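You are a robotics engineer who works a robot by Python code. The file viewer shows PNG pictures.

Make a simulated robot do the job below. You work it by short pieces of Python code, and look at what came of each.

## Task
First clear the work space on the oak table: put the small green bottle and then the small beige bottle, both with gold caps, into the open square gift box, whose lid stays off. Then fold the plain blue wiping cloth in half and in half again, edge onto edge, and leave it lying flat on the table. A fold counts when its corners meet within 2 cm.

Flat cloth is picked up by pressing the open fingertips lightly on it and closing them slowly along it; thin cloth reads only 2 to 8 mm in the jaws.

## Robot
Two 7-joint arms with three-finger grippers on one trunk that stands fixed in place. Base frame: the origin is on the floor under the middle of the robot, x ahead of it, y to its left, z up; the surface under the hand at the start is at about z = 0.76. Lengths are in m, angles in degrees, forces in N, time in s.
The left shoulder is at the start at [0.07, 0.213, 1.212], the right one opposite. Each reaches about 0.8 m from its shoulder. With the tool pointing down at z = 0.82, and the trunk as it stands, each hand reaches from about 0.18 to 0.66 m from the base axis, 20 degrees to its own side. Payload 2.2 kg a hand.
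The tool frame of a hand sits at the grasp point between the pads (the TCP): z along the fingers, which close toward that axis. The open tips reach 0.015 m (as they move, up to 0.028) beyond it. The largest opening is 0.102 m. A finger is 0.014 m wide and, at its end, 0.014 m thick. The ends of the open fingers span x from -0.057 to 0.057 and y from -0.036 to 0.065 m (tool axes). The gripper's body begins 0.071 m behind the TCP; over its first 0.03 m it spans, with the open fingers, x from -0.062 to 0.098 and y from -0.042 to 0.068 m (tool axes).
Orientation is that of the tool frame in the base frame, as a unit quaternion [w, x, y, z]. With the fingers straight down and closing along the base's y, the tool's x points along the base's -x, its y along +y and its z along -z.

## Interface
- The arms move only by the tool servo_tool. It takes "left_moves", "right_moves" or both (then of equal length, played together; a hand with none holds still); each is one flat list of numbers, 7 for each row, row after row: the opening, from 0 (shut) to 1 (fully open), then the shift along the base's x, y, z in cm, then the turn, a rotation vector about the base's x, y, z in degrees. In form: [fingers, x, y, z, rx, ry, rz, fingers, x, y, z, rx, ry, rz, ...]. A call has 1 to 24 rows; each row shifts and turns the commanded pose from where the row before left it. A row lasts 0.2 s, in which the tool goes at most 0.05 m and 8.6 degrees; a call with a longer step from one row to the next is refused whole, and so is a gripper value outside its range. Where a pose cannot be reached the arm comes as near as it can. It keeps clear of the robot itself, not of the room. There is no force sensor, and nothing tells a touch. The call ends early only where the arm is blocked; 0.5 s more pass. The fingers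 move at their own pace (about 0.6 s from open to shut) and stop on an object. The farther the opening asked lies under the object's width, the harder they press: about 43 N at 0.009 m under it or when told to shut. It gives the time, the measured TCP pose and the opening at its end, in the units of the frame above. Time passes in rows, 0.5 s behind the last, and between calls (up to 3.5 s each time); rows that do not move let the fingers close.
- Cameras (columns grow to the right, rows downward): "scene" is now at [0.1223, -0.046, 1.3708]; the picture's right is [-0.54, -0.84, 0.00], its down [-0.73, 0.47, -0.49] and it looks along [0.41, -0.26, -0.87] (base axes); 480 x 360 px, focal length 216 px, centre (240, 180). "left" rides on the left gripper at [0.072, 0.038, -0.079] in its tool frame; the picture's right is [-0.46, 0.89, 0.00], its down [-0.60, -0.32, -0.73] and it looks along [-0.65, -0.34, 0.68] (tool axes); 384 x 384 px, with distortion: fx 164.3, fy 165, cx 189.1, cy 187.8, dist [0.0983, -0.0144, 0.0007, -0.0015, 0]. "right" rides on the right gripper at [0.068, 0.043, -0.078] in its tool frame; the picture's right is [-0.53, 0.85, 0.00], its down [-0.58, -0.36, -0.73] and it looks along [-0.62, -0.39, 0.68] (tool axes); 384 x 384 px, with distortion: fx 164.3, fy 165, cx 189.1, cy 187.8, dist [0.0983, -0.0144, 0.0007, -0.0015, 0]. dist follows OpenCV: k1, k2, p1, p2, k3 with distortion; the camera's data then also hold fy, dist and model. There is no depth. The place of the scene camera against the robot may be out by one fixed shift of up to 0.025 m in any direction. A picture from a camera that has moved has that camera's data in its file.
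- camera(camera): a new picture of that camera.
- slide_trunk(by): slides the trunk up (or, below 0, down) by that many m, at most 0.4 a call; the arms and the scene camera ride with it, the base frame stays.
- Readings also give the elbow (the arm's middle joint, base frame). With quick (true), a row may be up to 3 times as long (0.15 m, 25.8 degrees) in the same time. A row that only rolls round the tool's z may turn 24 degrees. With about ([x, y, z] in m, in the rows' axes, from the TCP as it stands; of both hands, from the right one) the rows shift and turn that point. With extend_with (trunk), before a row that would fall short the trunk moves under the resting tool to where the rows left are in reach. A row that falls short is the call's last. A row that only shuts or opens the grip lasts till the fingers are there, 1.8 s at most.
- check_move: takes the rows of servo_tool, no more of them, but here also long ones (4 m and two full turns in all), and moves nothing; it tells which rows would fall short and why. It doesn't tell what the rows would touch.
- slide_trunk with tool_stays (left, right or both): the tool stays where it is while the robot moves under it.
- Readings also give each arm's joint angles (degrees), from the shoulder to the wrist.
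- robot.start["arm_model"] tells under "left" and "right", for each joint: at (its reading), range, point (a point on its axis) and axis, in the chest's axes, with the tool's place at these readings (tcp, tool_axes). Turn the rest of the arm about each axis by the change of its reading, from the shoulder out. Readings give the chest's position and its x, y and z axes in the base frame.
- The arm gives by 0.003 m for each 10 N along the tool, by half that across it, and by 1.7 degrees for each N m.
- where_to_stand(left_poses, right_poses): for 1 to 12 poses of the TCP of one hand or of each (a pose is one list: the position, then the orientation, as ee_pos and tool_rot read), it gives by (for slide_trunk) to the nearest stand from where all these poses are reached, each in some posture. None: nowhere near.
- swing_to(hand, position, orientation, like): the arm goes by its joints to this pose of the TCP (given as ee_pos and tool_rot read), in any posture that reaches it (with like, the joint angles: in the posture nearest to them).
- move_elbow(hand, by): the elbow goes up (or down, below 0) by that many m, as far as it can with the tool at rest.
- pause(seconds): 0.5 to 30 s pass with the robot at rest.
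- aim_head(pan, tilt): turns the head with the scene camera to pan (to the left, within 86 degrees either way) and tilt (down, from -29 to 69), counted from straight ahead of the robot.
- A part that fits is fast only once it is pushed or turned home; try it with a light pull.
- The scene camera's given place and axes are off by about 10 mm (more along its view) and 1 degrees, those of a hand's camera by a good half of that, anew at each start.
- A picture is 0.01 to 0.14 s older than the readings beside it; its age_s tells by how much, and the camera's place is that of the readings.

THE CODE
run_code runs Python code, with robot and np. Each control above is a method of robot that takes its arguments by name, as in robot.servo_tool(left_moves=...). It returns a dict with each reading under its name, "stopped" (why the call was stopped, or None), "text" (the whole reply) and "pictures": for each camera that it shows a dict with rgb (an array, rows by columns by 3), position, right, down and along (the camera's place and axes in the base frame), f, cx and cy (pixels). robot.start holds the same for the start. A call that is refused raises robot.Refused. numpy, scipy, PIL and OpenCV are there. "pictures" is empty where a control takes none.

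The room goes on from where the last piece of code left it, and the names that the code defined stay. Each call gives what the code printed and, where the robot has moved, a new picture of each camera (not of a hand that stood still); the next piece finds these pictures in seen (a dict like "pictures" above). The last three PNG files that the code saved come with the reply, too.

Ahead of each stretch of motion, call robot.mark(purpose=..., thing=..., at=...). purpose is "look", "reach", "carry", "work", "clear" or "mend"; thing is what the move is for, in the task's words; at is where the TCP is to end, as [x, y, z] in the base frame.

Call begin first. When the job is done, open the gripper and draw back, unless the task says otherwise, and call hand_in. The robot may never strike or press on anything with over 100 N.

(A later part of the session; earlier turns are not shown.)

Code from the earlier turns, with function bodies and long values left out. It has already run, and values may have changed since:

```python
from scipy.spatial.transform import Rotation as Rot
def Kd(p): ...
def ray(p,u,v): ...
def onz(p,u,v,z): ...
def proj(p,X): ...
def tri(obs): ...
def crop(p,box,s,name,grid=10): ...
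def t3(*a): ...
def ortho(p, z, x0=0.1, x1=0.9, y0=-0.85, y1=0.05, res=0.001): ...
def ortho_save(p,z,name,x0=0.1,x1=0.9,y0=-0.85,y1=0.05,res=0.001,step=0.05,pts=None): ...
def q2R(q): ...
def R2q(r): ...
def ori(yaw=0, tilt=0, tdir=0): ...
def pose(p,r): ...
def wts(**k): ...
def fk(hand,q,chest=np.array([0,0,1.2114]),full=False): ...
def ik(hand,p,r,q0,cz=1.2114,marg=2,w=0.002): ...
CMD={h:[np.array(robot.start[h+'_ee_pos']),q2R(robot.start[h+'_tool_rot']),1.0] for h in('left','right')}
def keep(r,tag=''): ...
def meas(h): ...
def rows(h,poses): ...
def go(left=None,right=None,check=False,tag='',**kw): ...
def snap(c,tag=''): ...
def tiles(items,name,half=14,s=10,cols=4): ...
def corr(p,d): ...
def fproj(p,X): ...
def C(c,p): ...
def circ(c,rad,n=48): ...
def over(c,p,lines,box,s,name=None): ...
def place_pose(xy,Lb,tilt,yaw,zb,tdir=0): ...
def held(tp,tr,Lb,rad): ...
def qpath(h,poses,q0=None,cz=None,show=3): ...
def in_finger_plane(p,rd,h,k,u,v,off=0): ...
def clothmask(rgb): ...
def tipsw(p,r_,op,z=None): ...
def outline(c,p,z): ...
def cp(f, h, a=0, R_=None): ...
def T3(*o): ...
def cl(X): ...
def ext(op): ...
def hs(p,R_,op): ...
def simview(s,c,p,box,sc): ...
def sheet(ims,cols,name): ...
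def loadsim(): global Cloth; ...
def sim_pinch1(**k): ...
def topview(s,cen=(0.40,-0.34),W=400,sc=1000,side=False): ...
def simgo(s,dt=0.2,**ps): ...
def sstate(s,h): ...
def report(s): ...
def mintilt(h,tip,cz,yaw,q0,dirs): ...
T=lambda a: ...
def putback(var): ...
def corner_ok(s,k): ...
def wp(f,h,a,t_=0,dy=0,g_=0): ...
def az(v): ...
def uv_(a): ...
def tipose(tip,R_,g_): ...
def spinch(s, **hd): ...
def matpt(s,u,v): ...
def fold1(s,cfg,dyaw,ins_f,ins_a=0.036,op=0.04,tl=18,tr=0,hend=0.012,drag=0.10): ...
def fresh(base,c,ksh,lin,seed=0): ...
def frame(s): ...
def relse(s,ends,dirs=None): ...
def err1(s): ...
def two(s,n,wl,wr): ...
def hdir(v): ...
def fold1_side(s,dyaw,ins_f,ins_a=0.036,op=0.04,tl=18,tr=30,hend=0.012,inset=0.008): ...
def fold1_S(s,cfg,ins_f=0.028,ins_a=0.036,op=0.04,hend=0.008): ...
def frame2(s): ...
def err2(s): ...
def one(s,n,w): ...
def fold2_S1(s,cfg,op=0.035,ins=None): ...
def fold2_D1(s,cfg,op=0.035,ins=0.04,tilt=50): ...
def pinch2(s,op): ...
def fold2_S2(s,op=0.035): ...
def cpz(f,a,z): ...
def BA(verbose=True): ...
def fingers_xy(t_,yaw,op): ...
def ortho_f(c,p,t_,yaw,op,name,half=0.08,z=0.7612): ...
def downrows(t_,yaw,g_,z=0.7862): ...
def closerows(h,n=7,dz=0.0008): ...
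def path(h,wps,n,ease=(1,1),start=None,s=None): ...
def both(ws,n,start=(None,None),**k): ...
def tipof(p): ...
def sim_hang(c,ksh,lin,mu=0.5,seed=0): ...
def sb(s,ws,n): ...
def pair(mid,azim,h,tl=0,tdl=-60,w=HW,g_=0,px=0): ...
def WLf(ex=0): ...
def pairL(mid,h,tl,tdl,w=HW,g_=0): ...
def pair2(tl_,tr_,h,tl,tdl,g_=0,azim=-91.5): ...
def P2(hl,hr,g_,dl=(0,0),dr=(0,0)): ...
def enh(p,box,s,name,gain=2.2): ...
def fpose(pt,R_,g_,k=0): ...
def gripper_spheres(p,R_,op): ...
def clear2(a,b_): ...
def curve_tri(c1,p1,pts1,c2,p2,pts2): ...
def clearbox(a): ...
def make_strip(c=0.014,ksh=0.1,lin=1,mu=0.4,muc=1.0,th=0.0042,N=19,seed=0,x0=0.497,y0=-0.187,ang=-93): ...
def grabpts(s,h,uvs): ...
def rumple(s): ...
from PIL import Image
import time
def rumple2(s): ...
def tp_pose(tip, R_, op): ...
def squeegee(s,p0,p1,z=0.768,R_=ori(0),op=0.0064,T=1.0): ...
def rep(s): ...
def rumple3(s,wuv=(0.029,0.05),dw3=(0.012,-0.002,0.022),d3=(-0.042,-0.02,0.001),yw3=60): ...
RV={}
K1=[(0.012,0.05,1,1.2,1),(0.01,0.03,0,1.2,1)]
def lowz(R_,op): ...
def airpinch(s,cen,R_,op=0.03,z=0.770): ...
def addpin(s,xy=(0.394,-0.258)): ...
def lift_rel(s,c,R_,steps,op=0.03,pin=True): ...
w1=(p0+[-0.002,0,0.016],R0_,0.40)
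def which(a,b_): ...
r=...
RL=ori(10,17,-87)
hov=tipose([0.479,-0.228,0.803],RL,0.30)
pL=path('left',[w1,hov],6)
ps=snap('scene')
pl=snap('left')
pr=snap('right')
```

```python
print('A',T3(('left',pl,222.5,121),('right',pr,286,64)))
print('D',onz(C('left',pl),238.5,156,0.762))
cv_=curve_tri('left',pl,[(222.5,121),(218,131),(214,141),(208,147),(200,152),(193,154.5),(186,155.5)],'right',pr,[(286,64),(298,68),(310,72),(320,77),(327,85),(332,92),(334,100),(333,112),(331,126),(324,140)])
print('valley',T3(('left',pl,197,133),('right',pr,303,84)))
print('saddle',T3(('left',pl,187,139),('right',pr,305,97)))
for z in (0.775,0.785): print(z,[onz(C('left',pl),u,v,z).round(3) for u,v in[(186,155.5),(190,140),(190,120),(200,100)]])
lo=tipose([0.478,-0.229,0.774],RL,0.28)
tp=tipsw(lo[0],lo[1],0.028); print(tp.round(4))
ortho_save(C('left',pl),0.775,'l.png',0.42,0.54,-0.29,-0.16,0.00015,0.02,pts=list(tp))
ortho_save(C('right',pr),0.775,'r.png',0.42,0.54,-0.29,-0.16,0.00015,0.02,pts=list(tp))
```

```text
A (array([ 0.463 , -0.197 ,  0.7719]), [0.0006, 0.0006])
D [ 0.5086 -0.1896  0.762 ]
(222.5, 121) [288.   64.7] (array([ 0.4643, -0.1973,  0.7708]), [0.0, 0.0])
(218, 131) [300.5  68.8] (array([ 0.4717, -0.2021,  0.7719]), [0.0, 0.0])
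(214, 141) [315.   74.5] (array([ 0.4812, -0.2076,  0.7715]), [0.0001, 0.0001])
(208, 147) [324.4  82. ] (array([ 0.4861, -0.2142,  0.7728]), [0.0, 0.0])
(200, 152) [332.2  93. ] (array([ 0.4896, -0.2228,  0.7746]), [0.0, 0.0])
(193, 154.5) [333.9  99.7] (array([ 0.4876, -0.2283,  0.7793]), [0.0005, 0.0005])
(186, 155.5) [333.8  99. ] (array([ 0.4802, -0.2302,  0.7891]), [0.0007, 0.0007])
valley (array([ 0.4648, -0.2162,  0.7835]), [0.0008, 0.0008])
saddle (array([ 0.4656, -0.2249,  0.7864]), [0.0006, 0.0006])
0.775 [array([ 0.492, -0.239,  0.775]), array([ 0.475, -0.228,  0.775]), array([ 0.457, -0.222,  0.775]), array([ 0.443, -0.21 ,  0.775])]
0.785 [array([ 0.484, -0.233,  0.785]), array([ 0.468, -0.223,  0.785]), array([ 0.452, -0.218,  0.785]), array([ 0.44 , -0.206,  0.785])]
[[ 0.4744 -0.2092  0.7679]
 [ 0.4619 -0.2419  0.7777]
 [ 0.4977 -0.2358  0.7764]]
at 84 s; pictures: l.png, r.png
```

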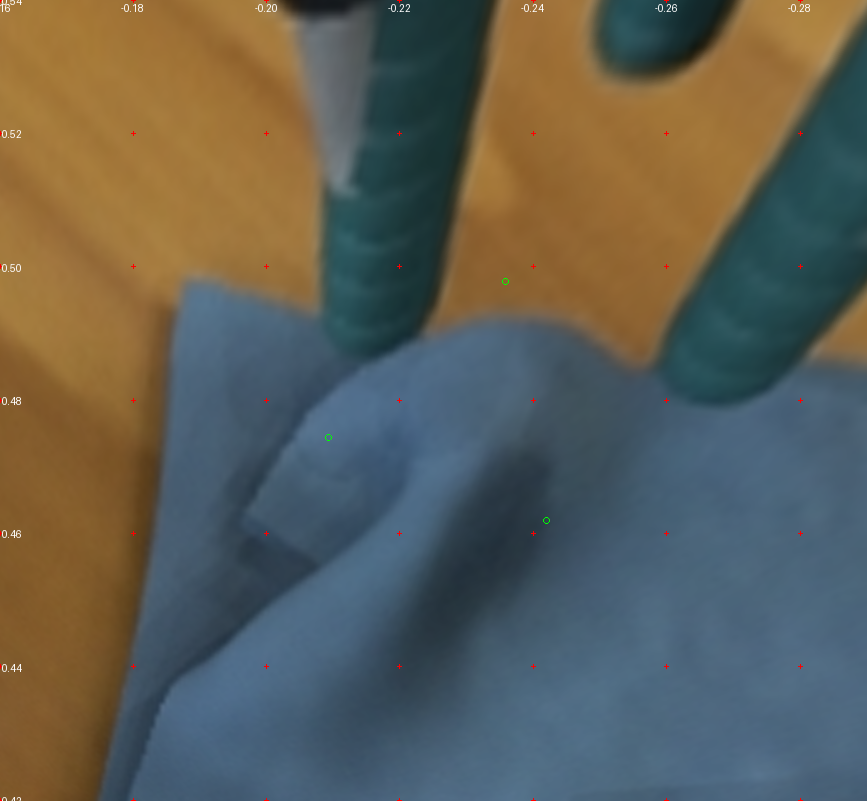

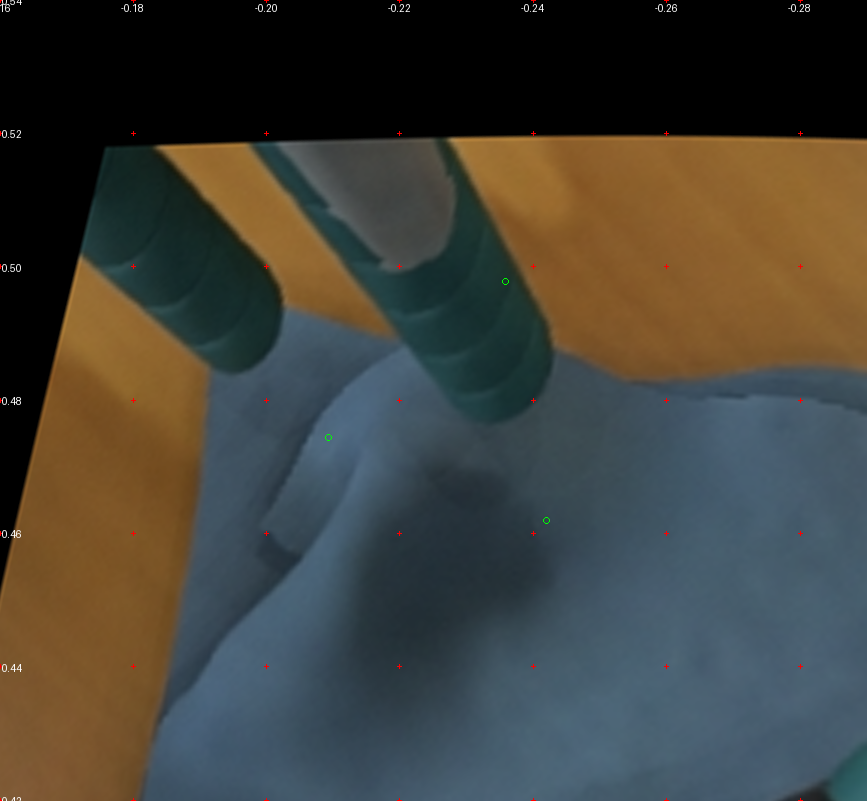

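```python
cx,cy=0.476,-0.2285
d1=tipose([cx,cy,0.7755],RL,0.28)
pL=path('left',[d1],4)
pL+=[tipose([cx,cy,z],RL,g) for z,g in[(0.774,0.21),(0.7725,0.14),(0.771,0.07),(0.7705,0.0),(0.7703,0.0)]]
print([round(clear2(p,CMD['right']),3) for p in pL])
r=robot.check_move(left_moves=rows('left',pL)); print(r['text'][:200])
if 'every row is in reach' in r['text']:
    robot.mark(purpose='mend',thing='blue wiping cloth',at=pL[-1][0].tolist())
    go(left=pL)
    ps=snap('scene'); pl=snap('left'); pr=snap('right')
    enh(pl,(120,70,260,200),7,'l.png'); enh(pr,(230,20,370,150),7,'r.png')
```

```text
[np.float64(0.022), np.float64(0.021), np.float64(0.022), np.float64(0.022), np.float64(0.023), np.float64(0.023), np.float64(0.023), np.float64(0.023), np.float64(0.023)]
every row is in reach
left pos [ 0.476  -0.2201  0.7963] err mm [ 0.4  0.2 -0.8] rot err [-0. -0. -0.] open 0.0037 q [76.7, -20.8, -94.7, 43.7, -92.0, 65.4, -106.3]
stopped None t 85.9 chest [-0.0007, 0.0008, 1.1135]
at 86 s; pictures: scene, left, l.png, r.png
```

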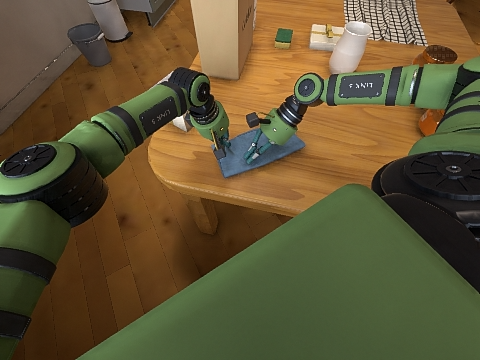

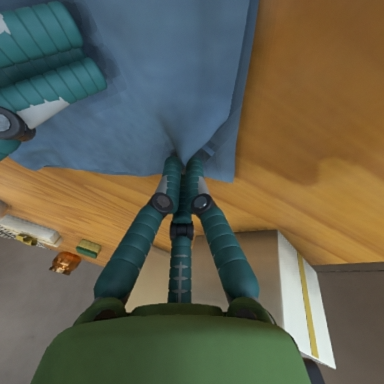

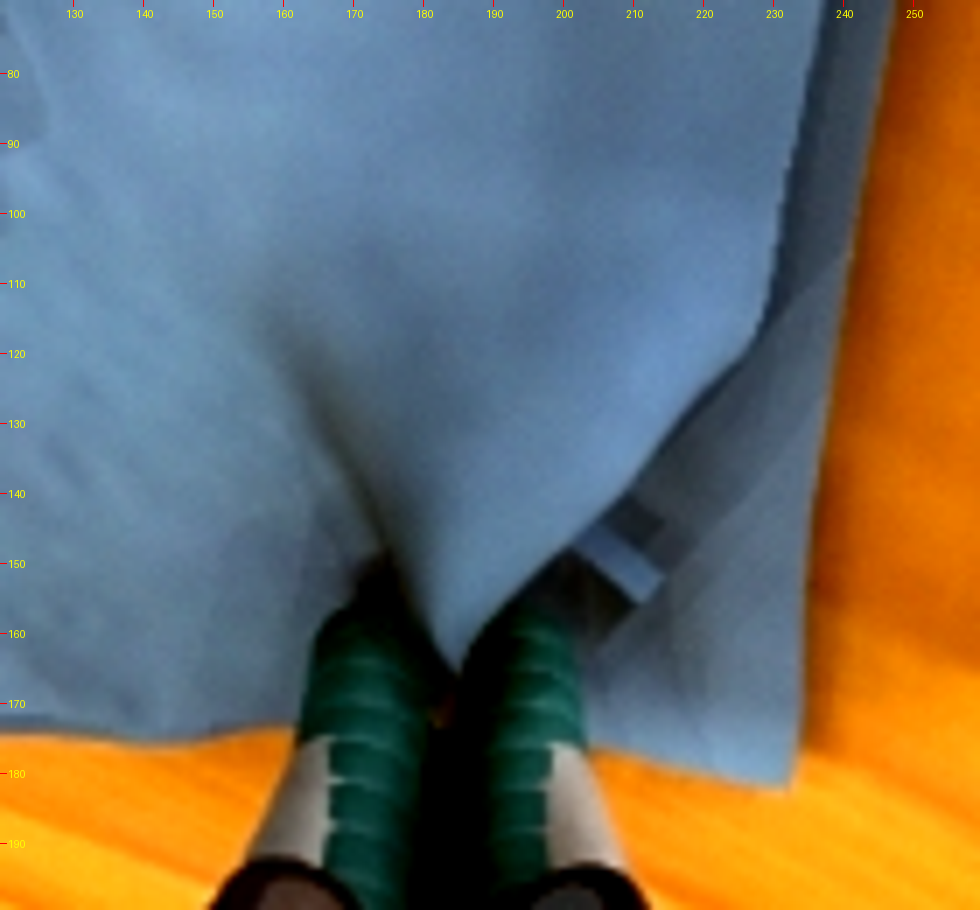

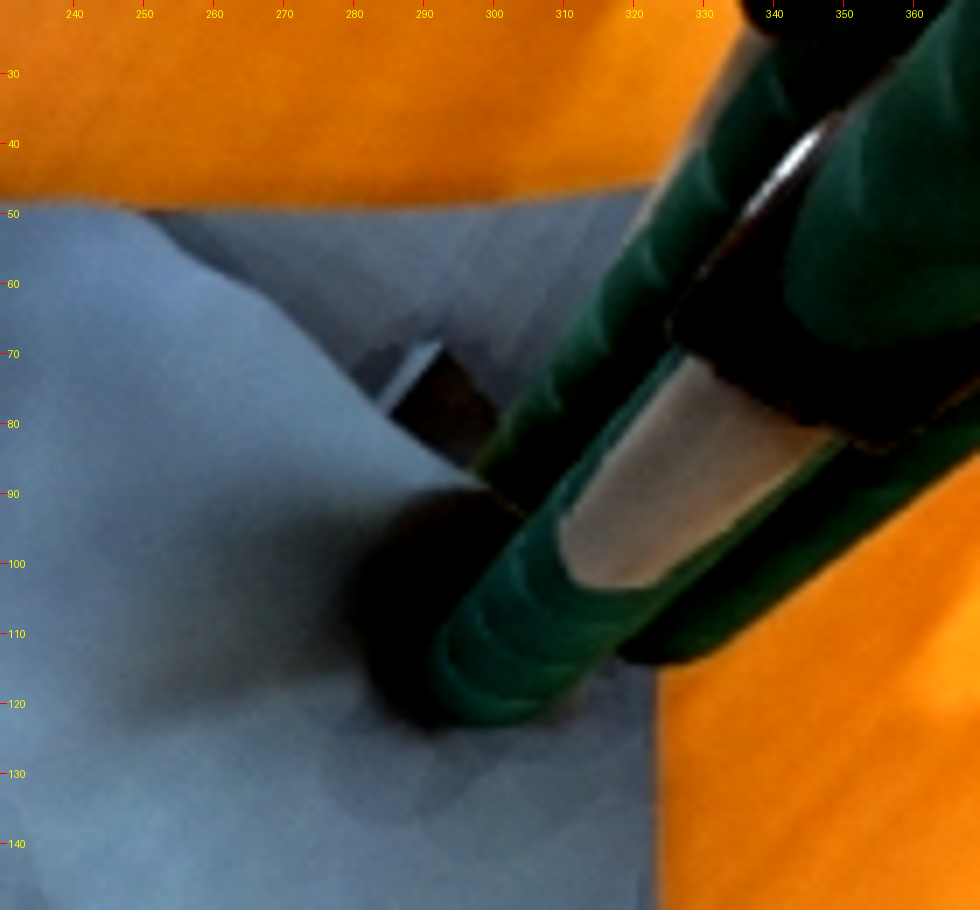

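```python
c0=np.array([cx,cy,0.7703])
pL=path('left',[tipose(c0+[0.003,0.003,0.02],RL,0),tipose(c0+[0.008,0.012,0.04],RL,0)],5)
robot.mark(purpose='mend',thing='blue wiping cloth',at=pL[-1][0].tolist())
go(left=pL)
ps=snap('scene'); pl=snap('left'); pr=snap('right')
enh(pl,(100,50,280,210),5,'l.png'); enh(pr,(200,10,384,170),5,'r.png'); enh(ps,(200,120,270,185),13,'s.png')
```

```text
left pos [ 0.483  -0.2101  0.8362] err mm [-0.6 -1.8 -0.9] rot err [ 0.1  0.2 -0.1] open 0.0037 q [81.1, -17.3, -92.4, 49.2, -90.2, 68.8, -104.5]
stopped None t 87.5 chest [-0.0007, 0.0005, 1.1135]
at 88 s; pictures: scene, left, l.png, r.png, s.png
```

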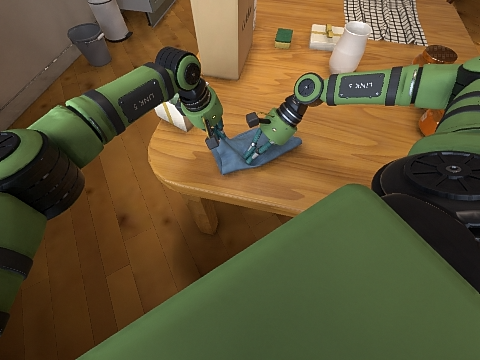

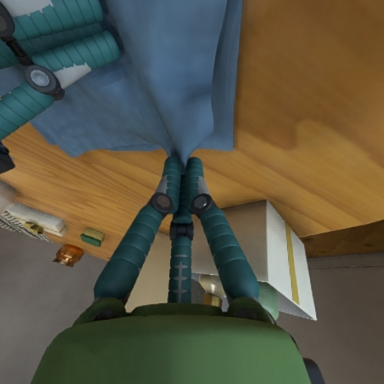

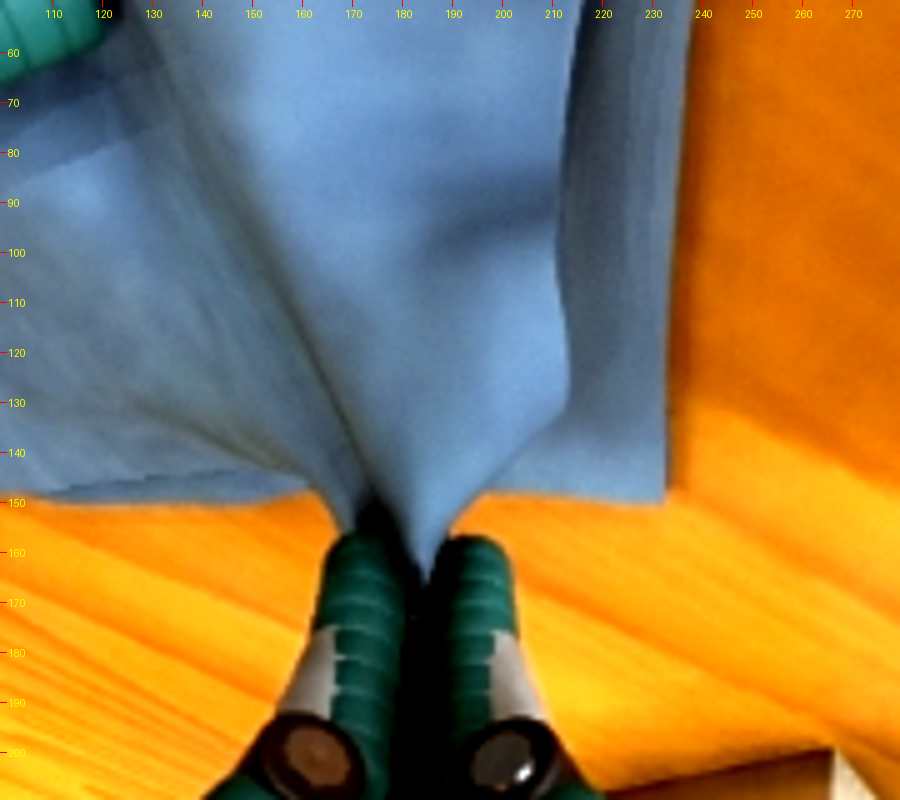

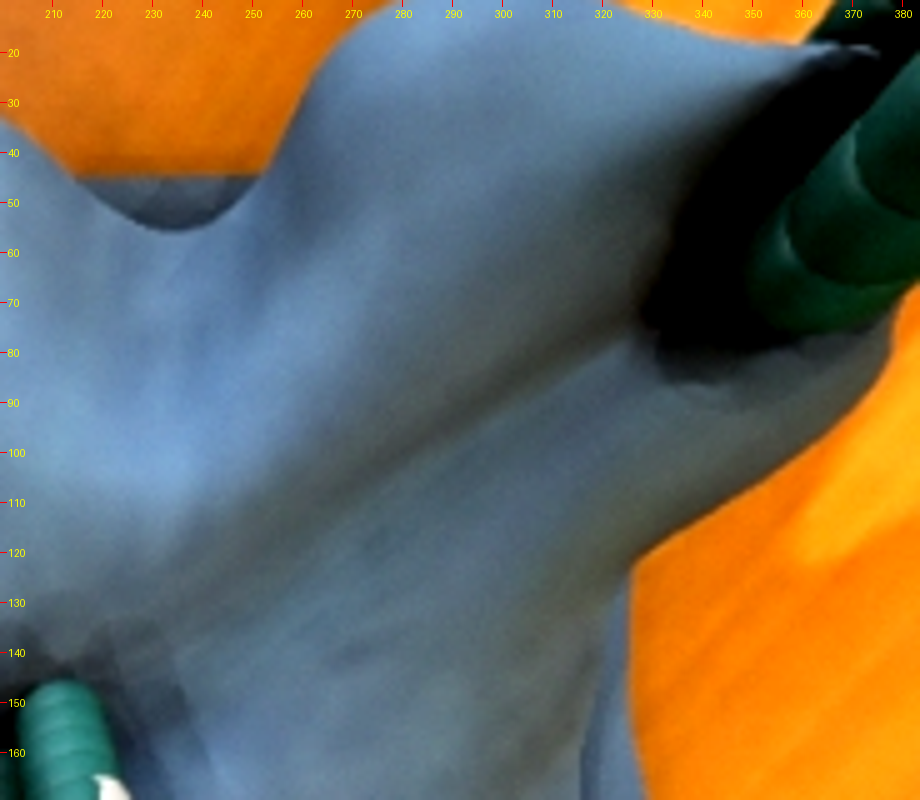

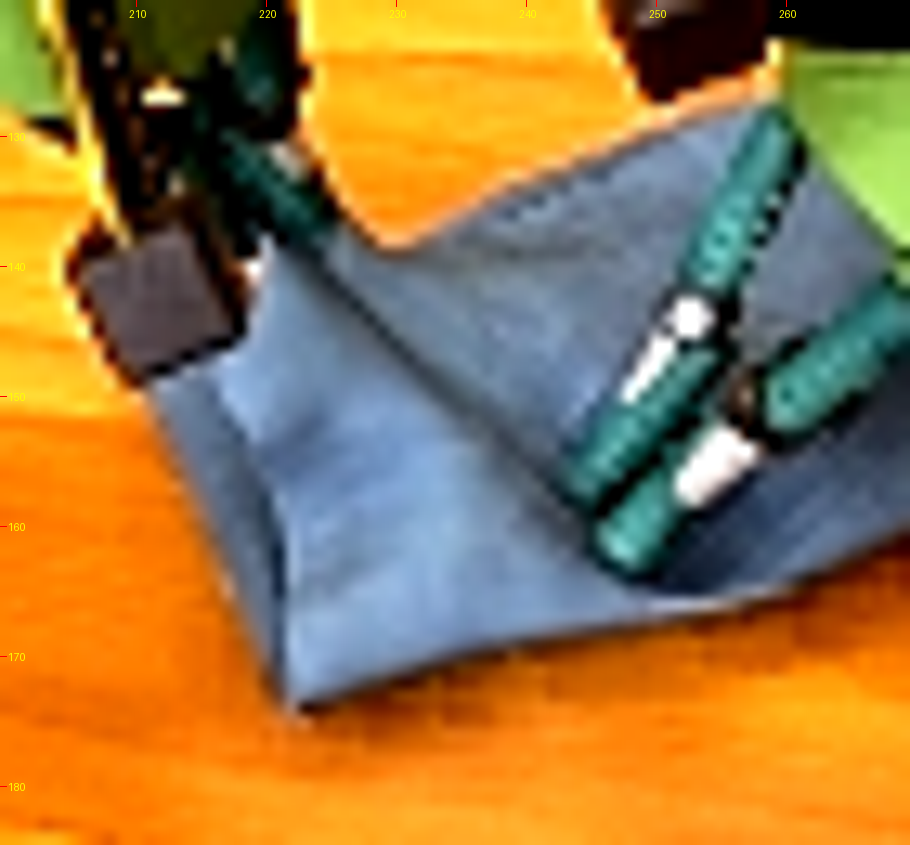

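```python
def airpinch2(s,cen,R_,op=0.028,rad=0.011):
    s=s.copy(); s.hands={'h':tp_pose([cen[0],cen[1],0.803],R_,op)}
    s.run(0.3,h=tp_pose([cen[0],cen[1],0.774],R_,op))
    s.run(0.6,h=tp_pose([cen[0],cen[1],0.769],R_,0.006))
    tp=s.tips(s.hands['h']); c=tp.mean(0); X=s.Sm@s.x; UV=s.Sm@s.uv*s.L; loc=(X-c)@R_.as_matrix()
    ok=(np.hypot(loc[:,0],loc[:,1])<rad)&(loc[:,2]<-0.002)&(loc[:,2]>-0.025)&(UV[:,1]<0.12)
    uv=UV[ok]; grabpts(s,'h',uv); addpin(s)
    s.run(0.5,h=tp_pose(c+[0.008,0.012,0.04],R_,0.006)); s.run(0.3)
    return s,c+[0.008,0.012,0.04],uv
LS={};ims=[];t0=time.time()
for k in K1:
    for j,cen_ in enumerate([(0.476,-0.2285),(0.47,-0.224)]):
        s,c,uv=airpinch2(RV[k],cen_,RL); LS[k,j]=(s,c); print(k,j,uv.min(0).round(3),uv.max(0).round(3),s.corners()[0].round(3),round(time.time()-t0))
        ims+=[topview(s,cen=(0.45,-0.23),W=300,sc=1700),simview(s,'left',pl,(110,50,260,200),2)]
sheet(ims,4,'s.png')
```

```text
(0.012, 0.05, 1, 1.2, 1) 0 [0.022 0.014] [0.036 0.029] [ 0.486 -0.203  0.784] 6
(0.012, 0.05, 1, 1.2, 1) 1 [0.014 0.022] [0.036 0.036] [ 0.482 -0.203  0.783] 11
(0.01, 0.03, 0, 1.2, 1) 0 [0.022 0.014] [0.036 0.029] [ 0.481 -0.199  0.784] 16
(0.01, 0.03, 0, 1.2, 1) 1 [0.014 0.022] [0.036 0.036] [ 0.482 -0.208  0.782] 21
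at 88 s; pictures: s.png
```

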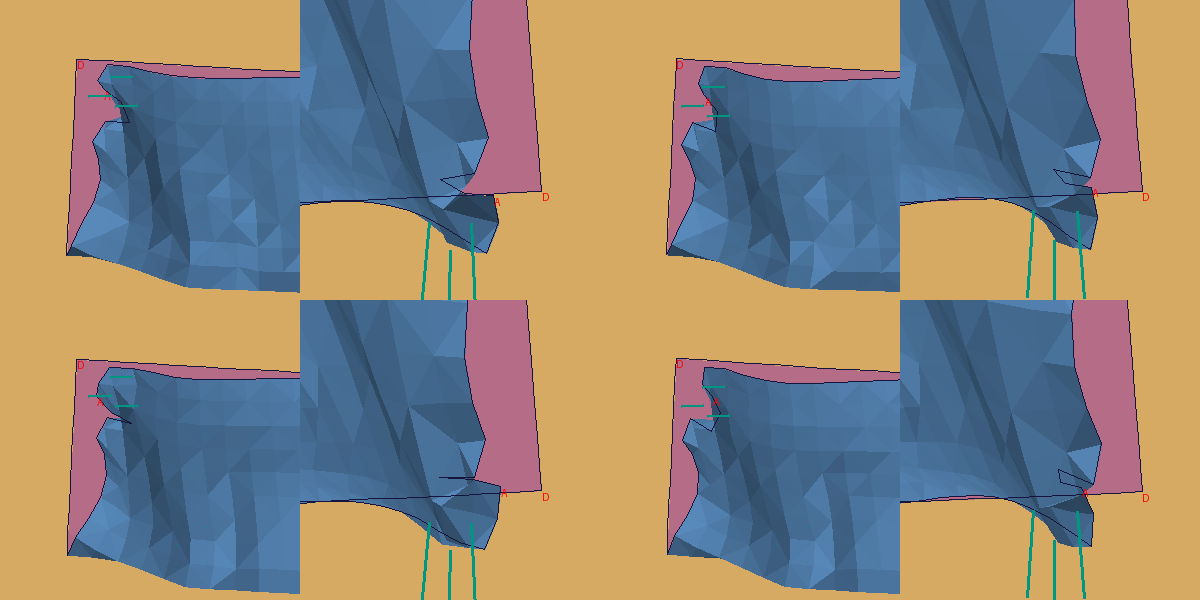

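```python
def rel_from(s,c,R_,steps,op=0.04):
    s=s.copy(); d=np.zeros(3); R2=R_
    for d,yw,T in steps:
        R2=Rot.from_euler('z',yw,degrees=True)*R_; s.run(T,h=tp_pose(c+d,R2,0.006))
    s.release('h'); s.run(0.3,h=tp_pose(c+d,R2,op)); s.run(0.3,h=tp_pose(c+d+[0,0,0.02],R2,op)); s.release('p'); s.hands={}; s.run(0.3)
    return s
ims=[];t0=time.time()
for k in K1:
  for j in (1,):
    s,c=LS[k,j]
    for nm,steps in [('asis',[]),('tucked+35',[((0,0,0),35,0.4),((0,0,0),35,0.2)]),('yaw-35',[((0,0,0),-35,0.4),((0,0,0),-35,0.2)]),('fwd',[((0.004,0.008,0.005),0,0.3),((0.004,0.008,0.005),0,0.2)]),('low',[((0.004,0.006,-0.012),0,0.3),((0.004,0.006,-0.012),0,0.2)]),('hi',[((-0.004,-0.004,0.015),0,0.3),((-0.004,-0.004,0.015),0,0.2)])]:
        e=rel_from(s,c,RL,steps); print(k,j,nm,rep(e),round(time.time()-t0)); ims+=[topview(e,cen=(0.45,-0.23),W=200,sc=1200)]
sheet(ims,6,'s.png')
```

```text
(0.012, 0.05, 1, 1.2, 1) 1 asis (array([-1.1,  1.3,  0. ]), np.float64(0.773)) 2
(0.012, 0.05, 1, 1.2, 1) 1 tucked+35 (array([-1.2,  1.4,  0. ]), np.float64(0.773)) 5
(0.012, 0.05, 1, 1.2, 1) 1 yaw-35 (array([-1. ,  1.2,  0. ]), np.float64(0.774)) 8
(0.012, 0.05, 1, 1.2, 1) 1 fwd (array([-1.8,  2. ,  0. ]), np.float64(0.774)) 11
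(0.012, 0.05, 1, 1.2, 1) 1 low (array([-1.2,  1.4,  0. ]), np.float64(0.774)) 13
(0.012, 0.05, 1, 1.2, 1) 1 hi (array([-1.1,  1.2,  0. ]), np.float64(0.774)) 16
(0.01, 0.03, 0, 1.2, 1) 1 asis (array([-2.6,  0.7,  0.4]), np.float64(0.785)) 18
(0.01, 0.03, 0, 1.2, 1) 1 tucked+35 (array([-0.7,  1.1,  0. ]), np.float64(0.77)) 21
(0.01, 0.03, 0, 1.2, 1) 1 yaw-35 (array([-2.5,  0.8,  0.3]), np.float64(0.782)) 24
(0.01, 0.03, 0, 1.2, 1) 1 fwd (array([-1.5, -1. ,  0.4]), np.float64(0.778)) 26
(0.01, 0.03, 0, 1.2, 1) 1 low (array([-2.8,  0.9,  0.4]), np.float64(0.783)) 29
(0.01, 0.03, 0, 1.2, 1) 1 hi (array([-0.7,  1.1,  0. ]), np.float64(0.77)) 31
at 88 s; pictures: s.png
```

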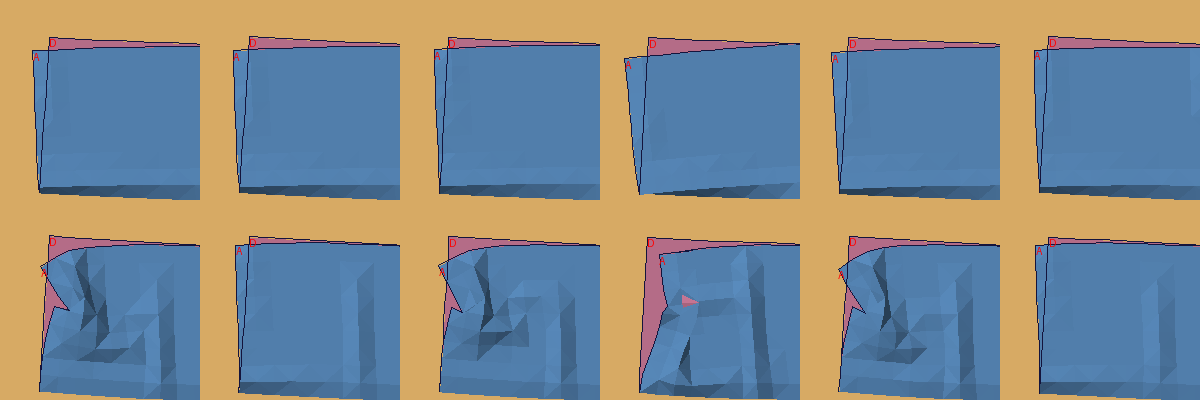

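```python
enh(ps,(205,110,320,190),8,'s.png')
Image.fromarray(pr['rgb']).resize((900,900),Image.LANCZOS).save('r.png')
Image.fromarray(pl['rgb']).resize((900,900),Image.LANCZOS).save('l.png')
```

```text
at 88 s; pictures: s.png, r.png, l.png
```

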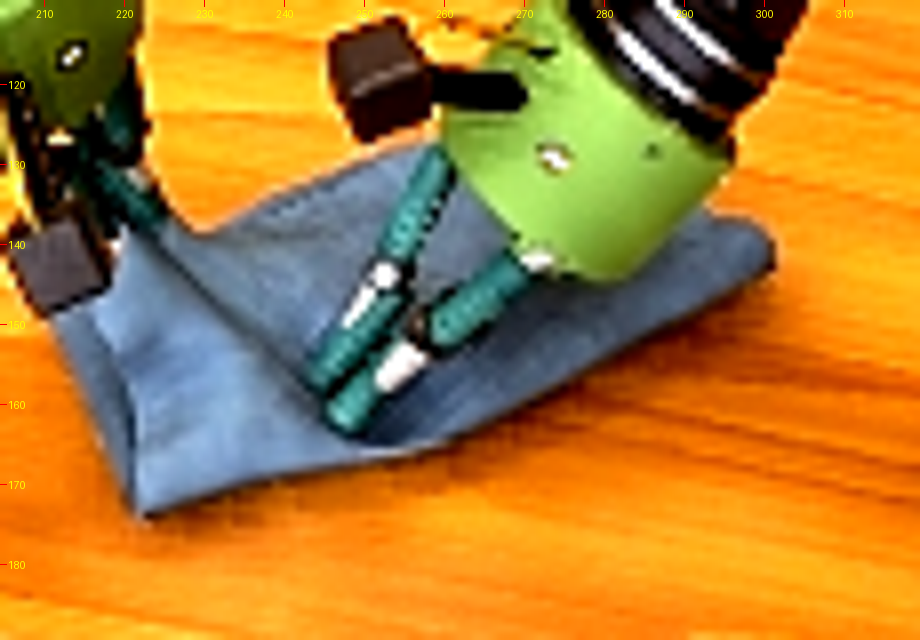

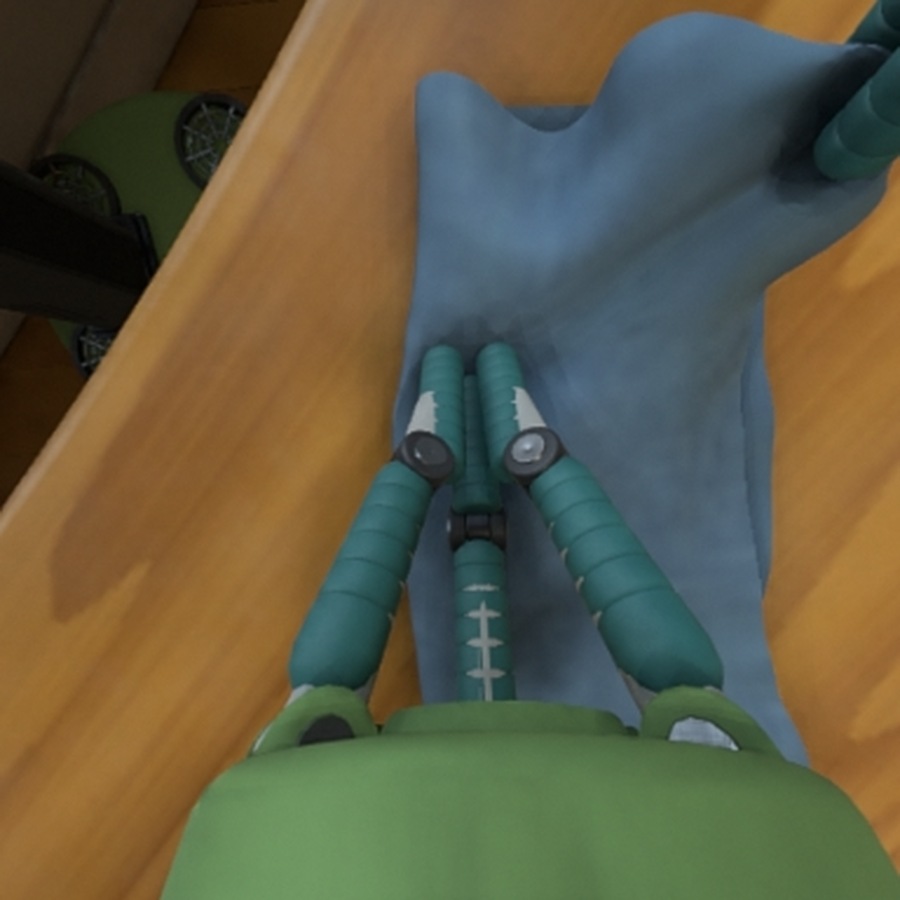

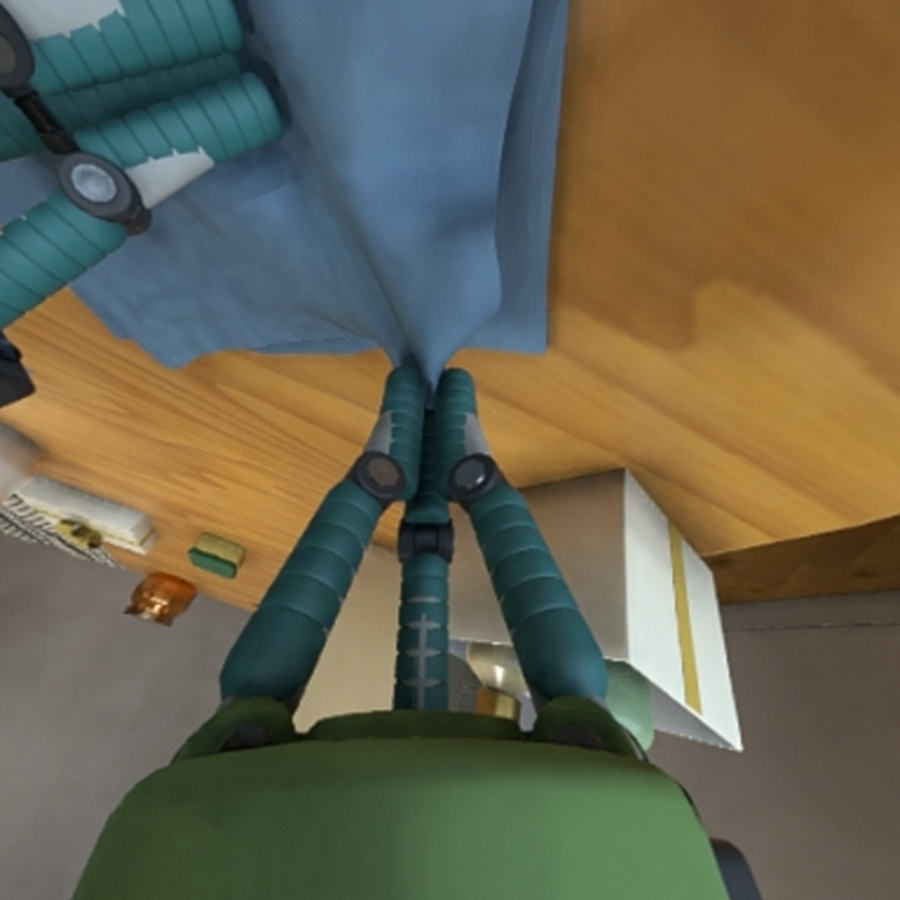

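```python
c1=c0+[0.008,0.012,0.04]
pL=[tipose(c1+[0.001,0,0.001],RL,0.5),tipose(c1+[0.001,0,0.004],RL,0.5),tipose(c1+[0.001,0.002,0.010],RL,0.5)]
robot.mark(purpose='mend',thing='blue wiping cloth',at=pL[-1][0].tolist())
go(left=pL)
ps=snap('scene'); pl=snap('left'); pr=snap('right')
enh(pl,(100,50,280,210),5,'l.png'); enh(pr,(200,10,384,170),5,'r.png'); enh(ps,(205,110,320,190),8,'s.png')
```

```text
left pos [ 0.4847 -0.2061  0.8463] err mm [ 0.1  0.2 -0.8] rot err [0.1 0.1 0.1] open 0.0484 q [82.2, -16.5, -91.8, 50.1, -89.8, 69.7, -104.3]
stopped None t 88.6 chest [-0.0006, 0.0009, 1.1135]
at 89 s; pictures: scene, left, l.png, r.png, s.png
```

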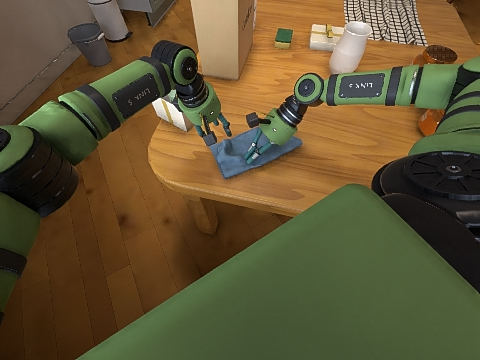

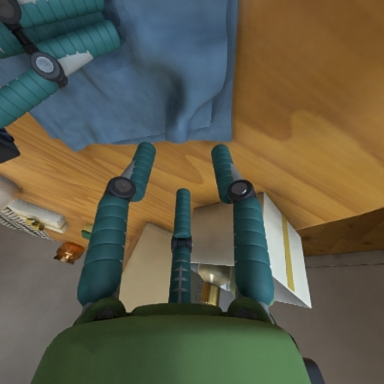

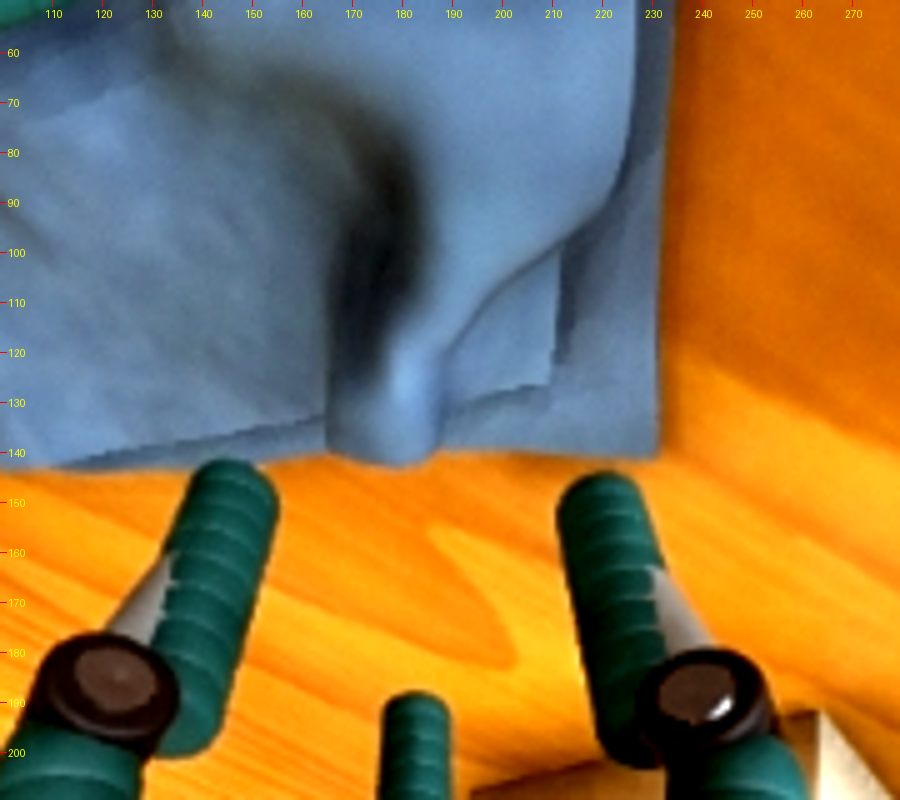

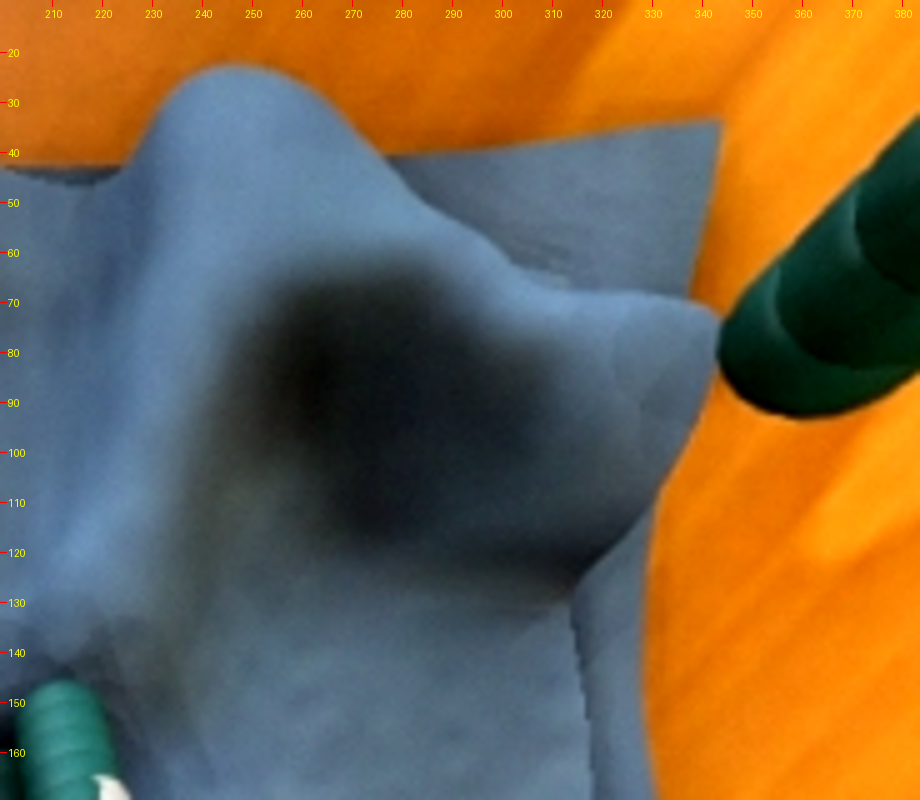

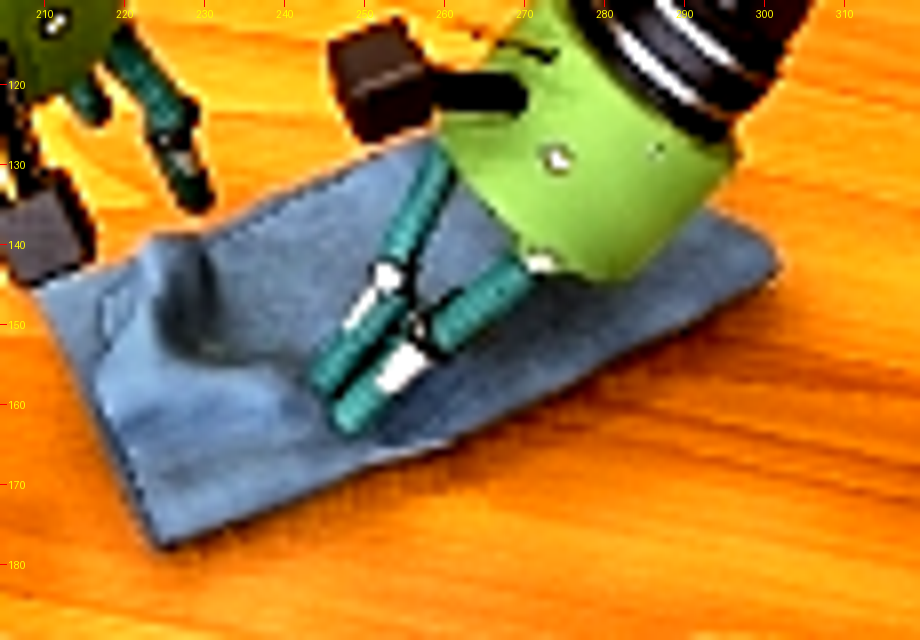

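```python
cl=C('left',pl); cr=C('right',pr)
print('D',T3(('left',pl,231,141),('right',pr,344,33.5)))
print('A',[onz(cl,209.5,126.5,z).round(4) for z in(0.766,0.77)])
print('omega top',T3(('left',pl,178,142.5),('right',pr,343,73)))
print('side arch',T3(('left',pl,224,84),('right',pr,247,22)))
ortho_save(cl,0.766,'l.png',0.36,0.56,-0.32,-0.14,0.0002,0.02)
ims=[];t0=time.time(); DR={}
for k in K1:
    s,c=LS[k,1]
    for damp,muc in[(12,1.2),(25,1.5)]:
        s2=s.copy(); s2.damp=damp; s2.muc=muc
        e=rel_from(s2,c,RL,[]); DR[k,damp]=e; print(k,damp,rep(e),round(time.time()-t0)); ims+=[topview(e,cen=(0.45,-0.23),W=300,sc=1700)]
sheet(ims,4,'s.png')
```

```text
D (array([ 0.5024, -0.1828,  0.7679]), [0.0014, 0.0014])
A [array([ 0.4858, -0.2023,  0.766 ]), array([ 0.4836, -0.2009,  0.77  ])]
omega top (array([ 0.4731, -0.2197,  0.8037]), [0.0016, 0.0016])
side arch (array([ 0.437 , -0.177 ,  0.7918]), [0.0067, 0.0067])
(0.012, 0.05, 1, 1.2, 1) 12 (array([-1.2,  1.4,  0. ]), np.float64(0.774)) 2
(0.012, 0.05, 1, 1.2, 1) 25 (array([-1.4,  1.3,  0. ]), np.float64(0.776)) 4
(0.01, 0.03, 0, 1.2, 1) 12 (array([-2.2,  1. ,  0. ]), np.float64(0.78)) 6
(0.01, 0.03, 0, 1.2, 1) 25 (array([-2.2,  0.1,  0.4]), np.float64(0.785)) 8
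at 89 s; pictures: l.png, s.png
```

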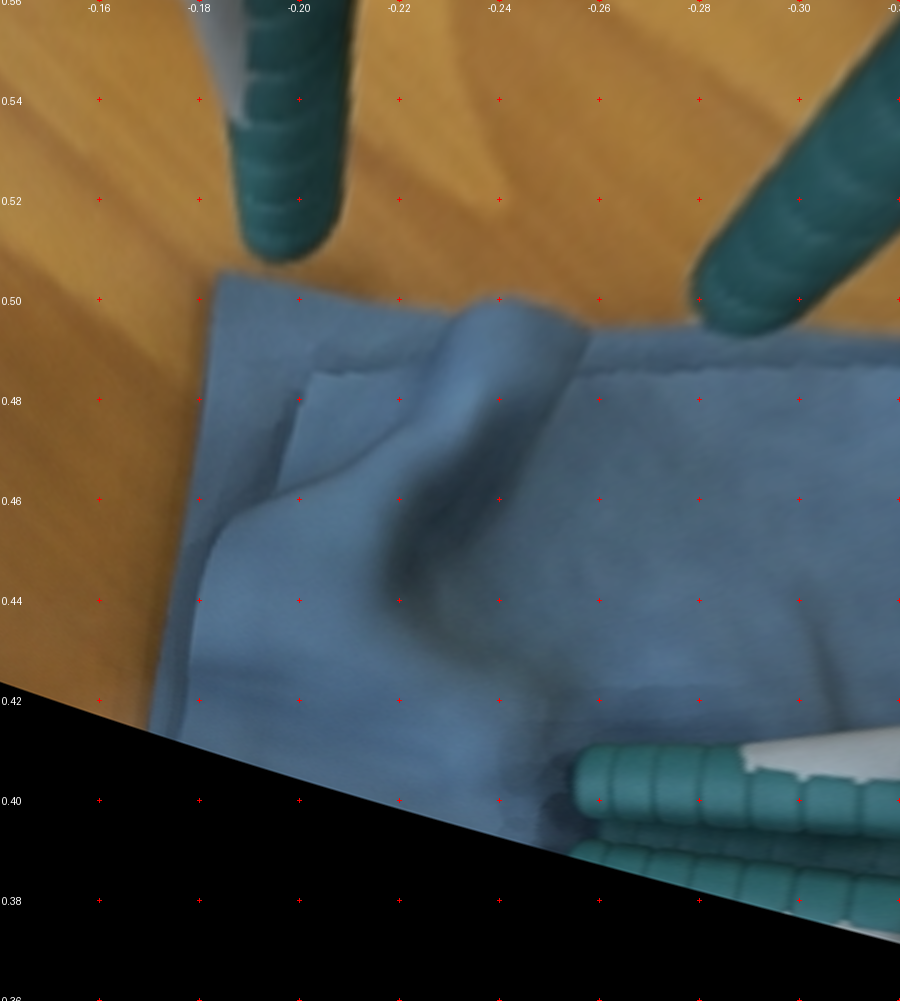

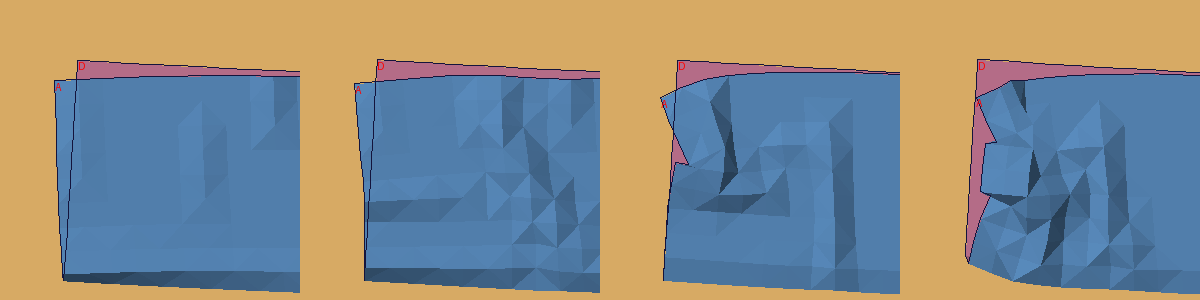

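```python
enh(pl,(10,90,170,170),6,'l.png')
enh(pr,(280,100,384,340),4,'r.png')
ortho_save(cl,0.764,'s.png',0.32,0.56,-0.50,-0.14,0.0004,0.02)
```

```text
at 89 s; pictures: l.png, r.png, s.png
```

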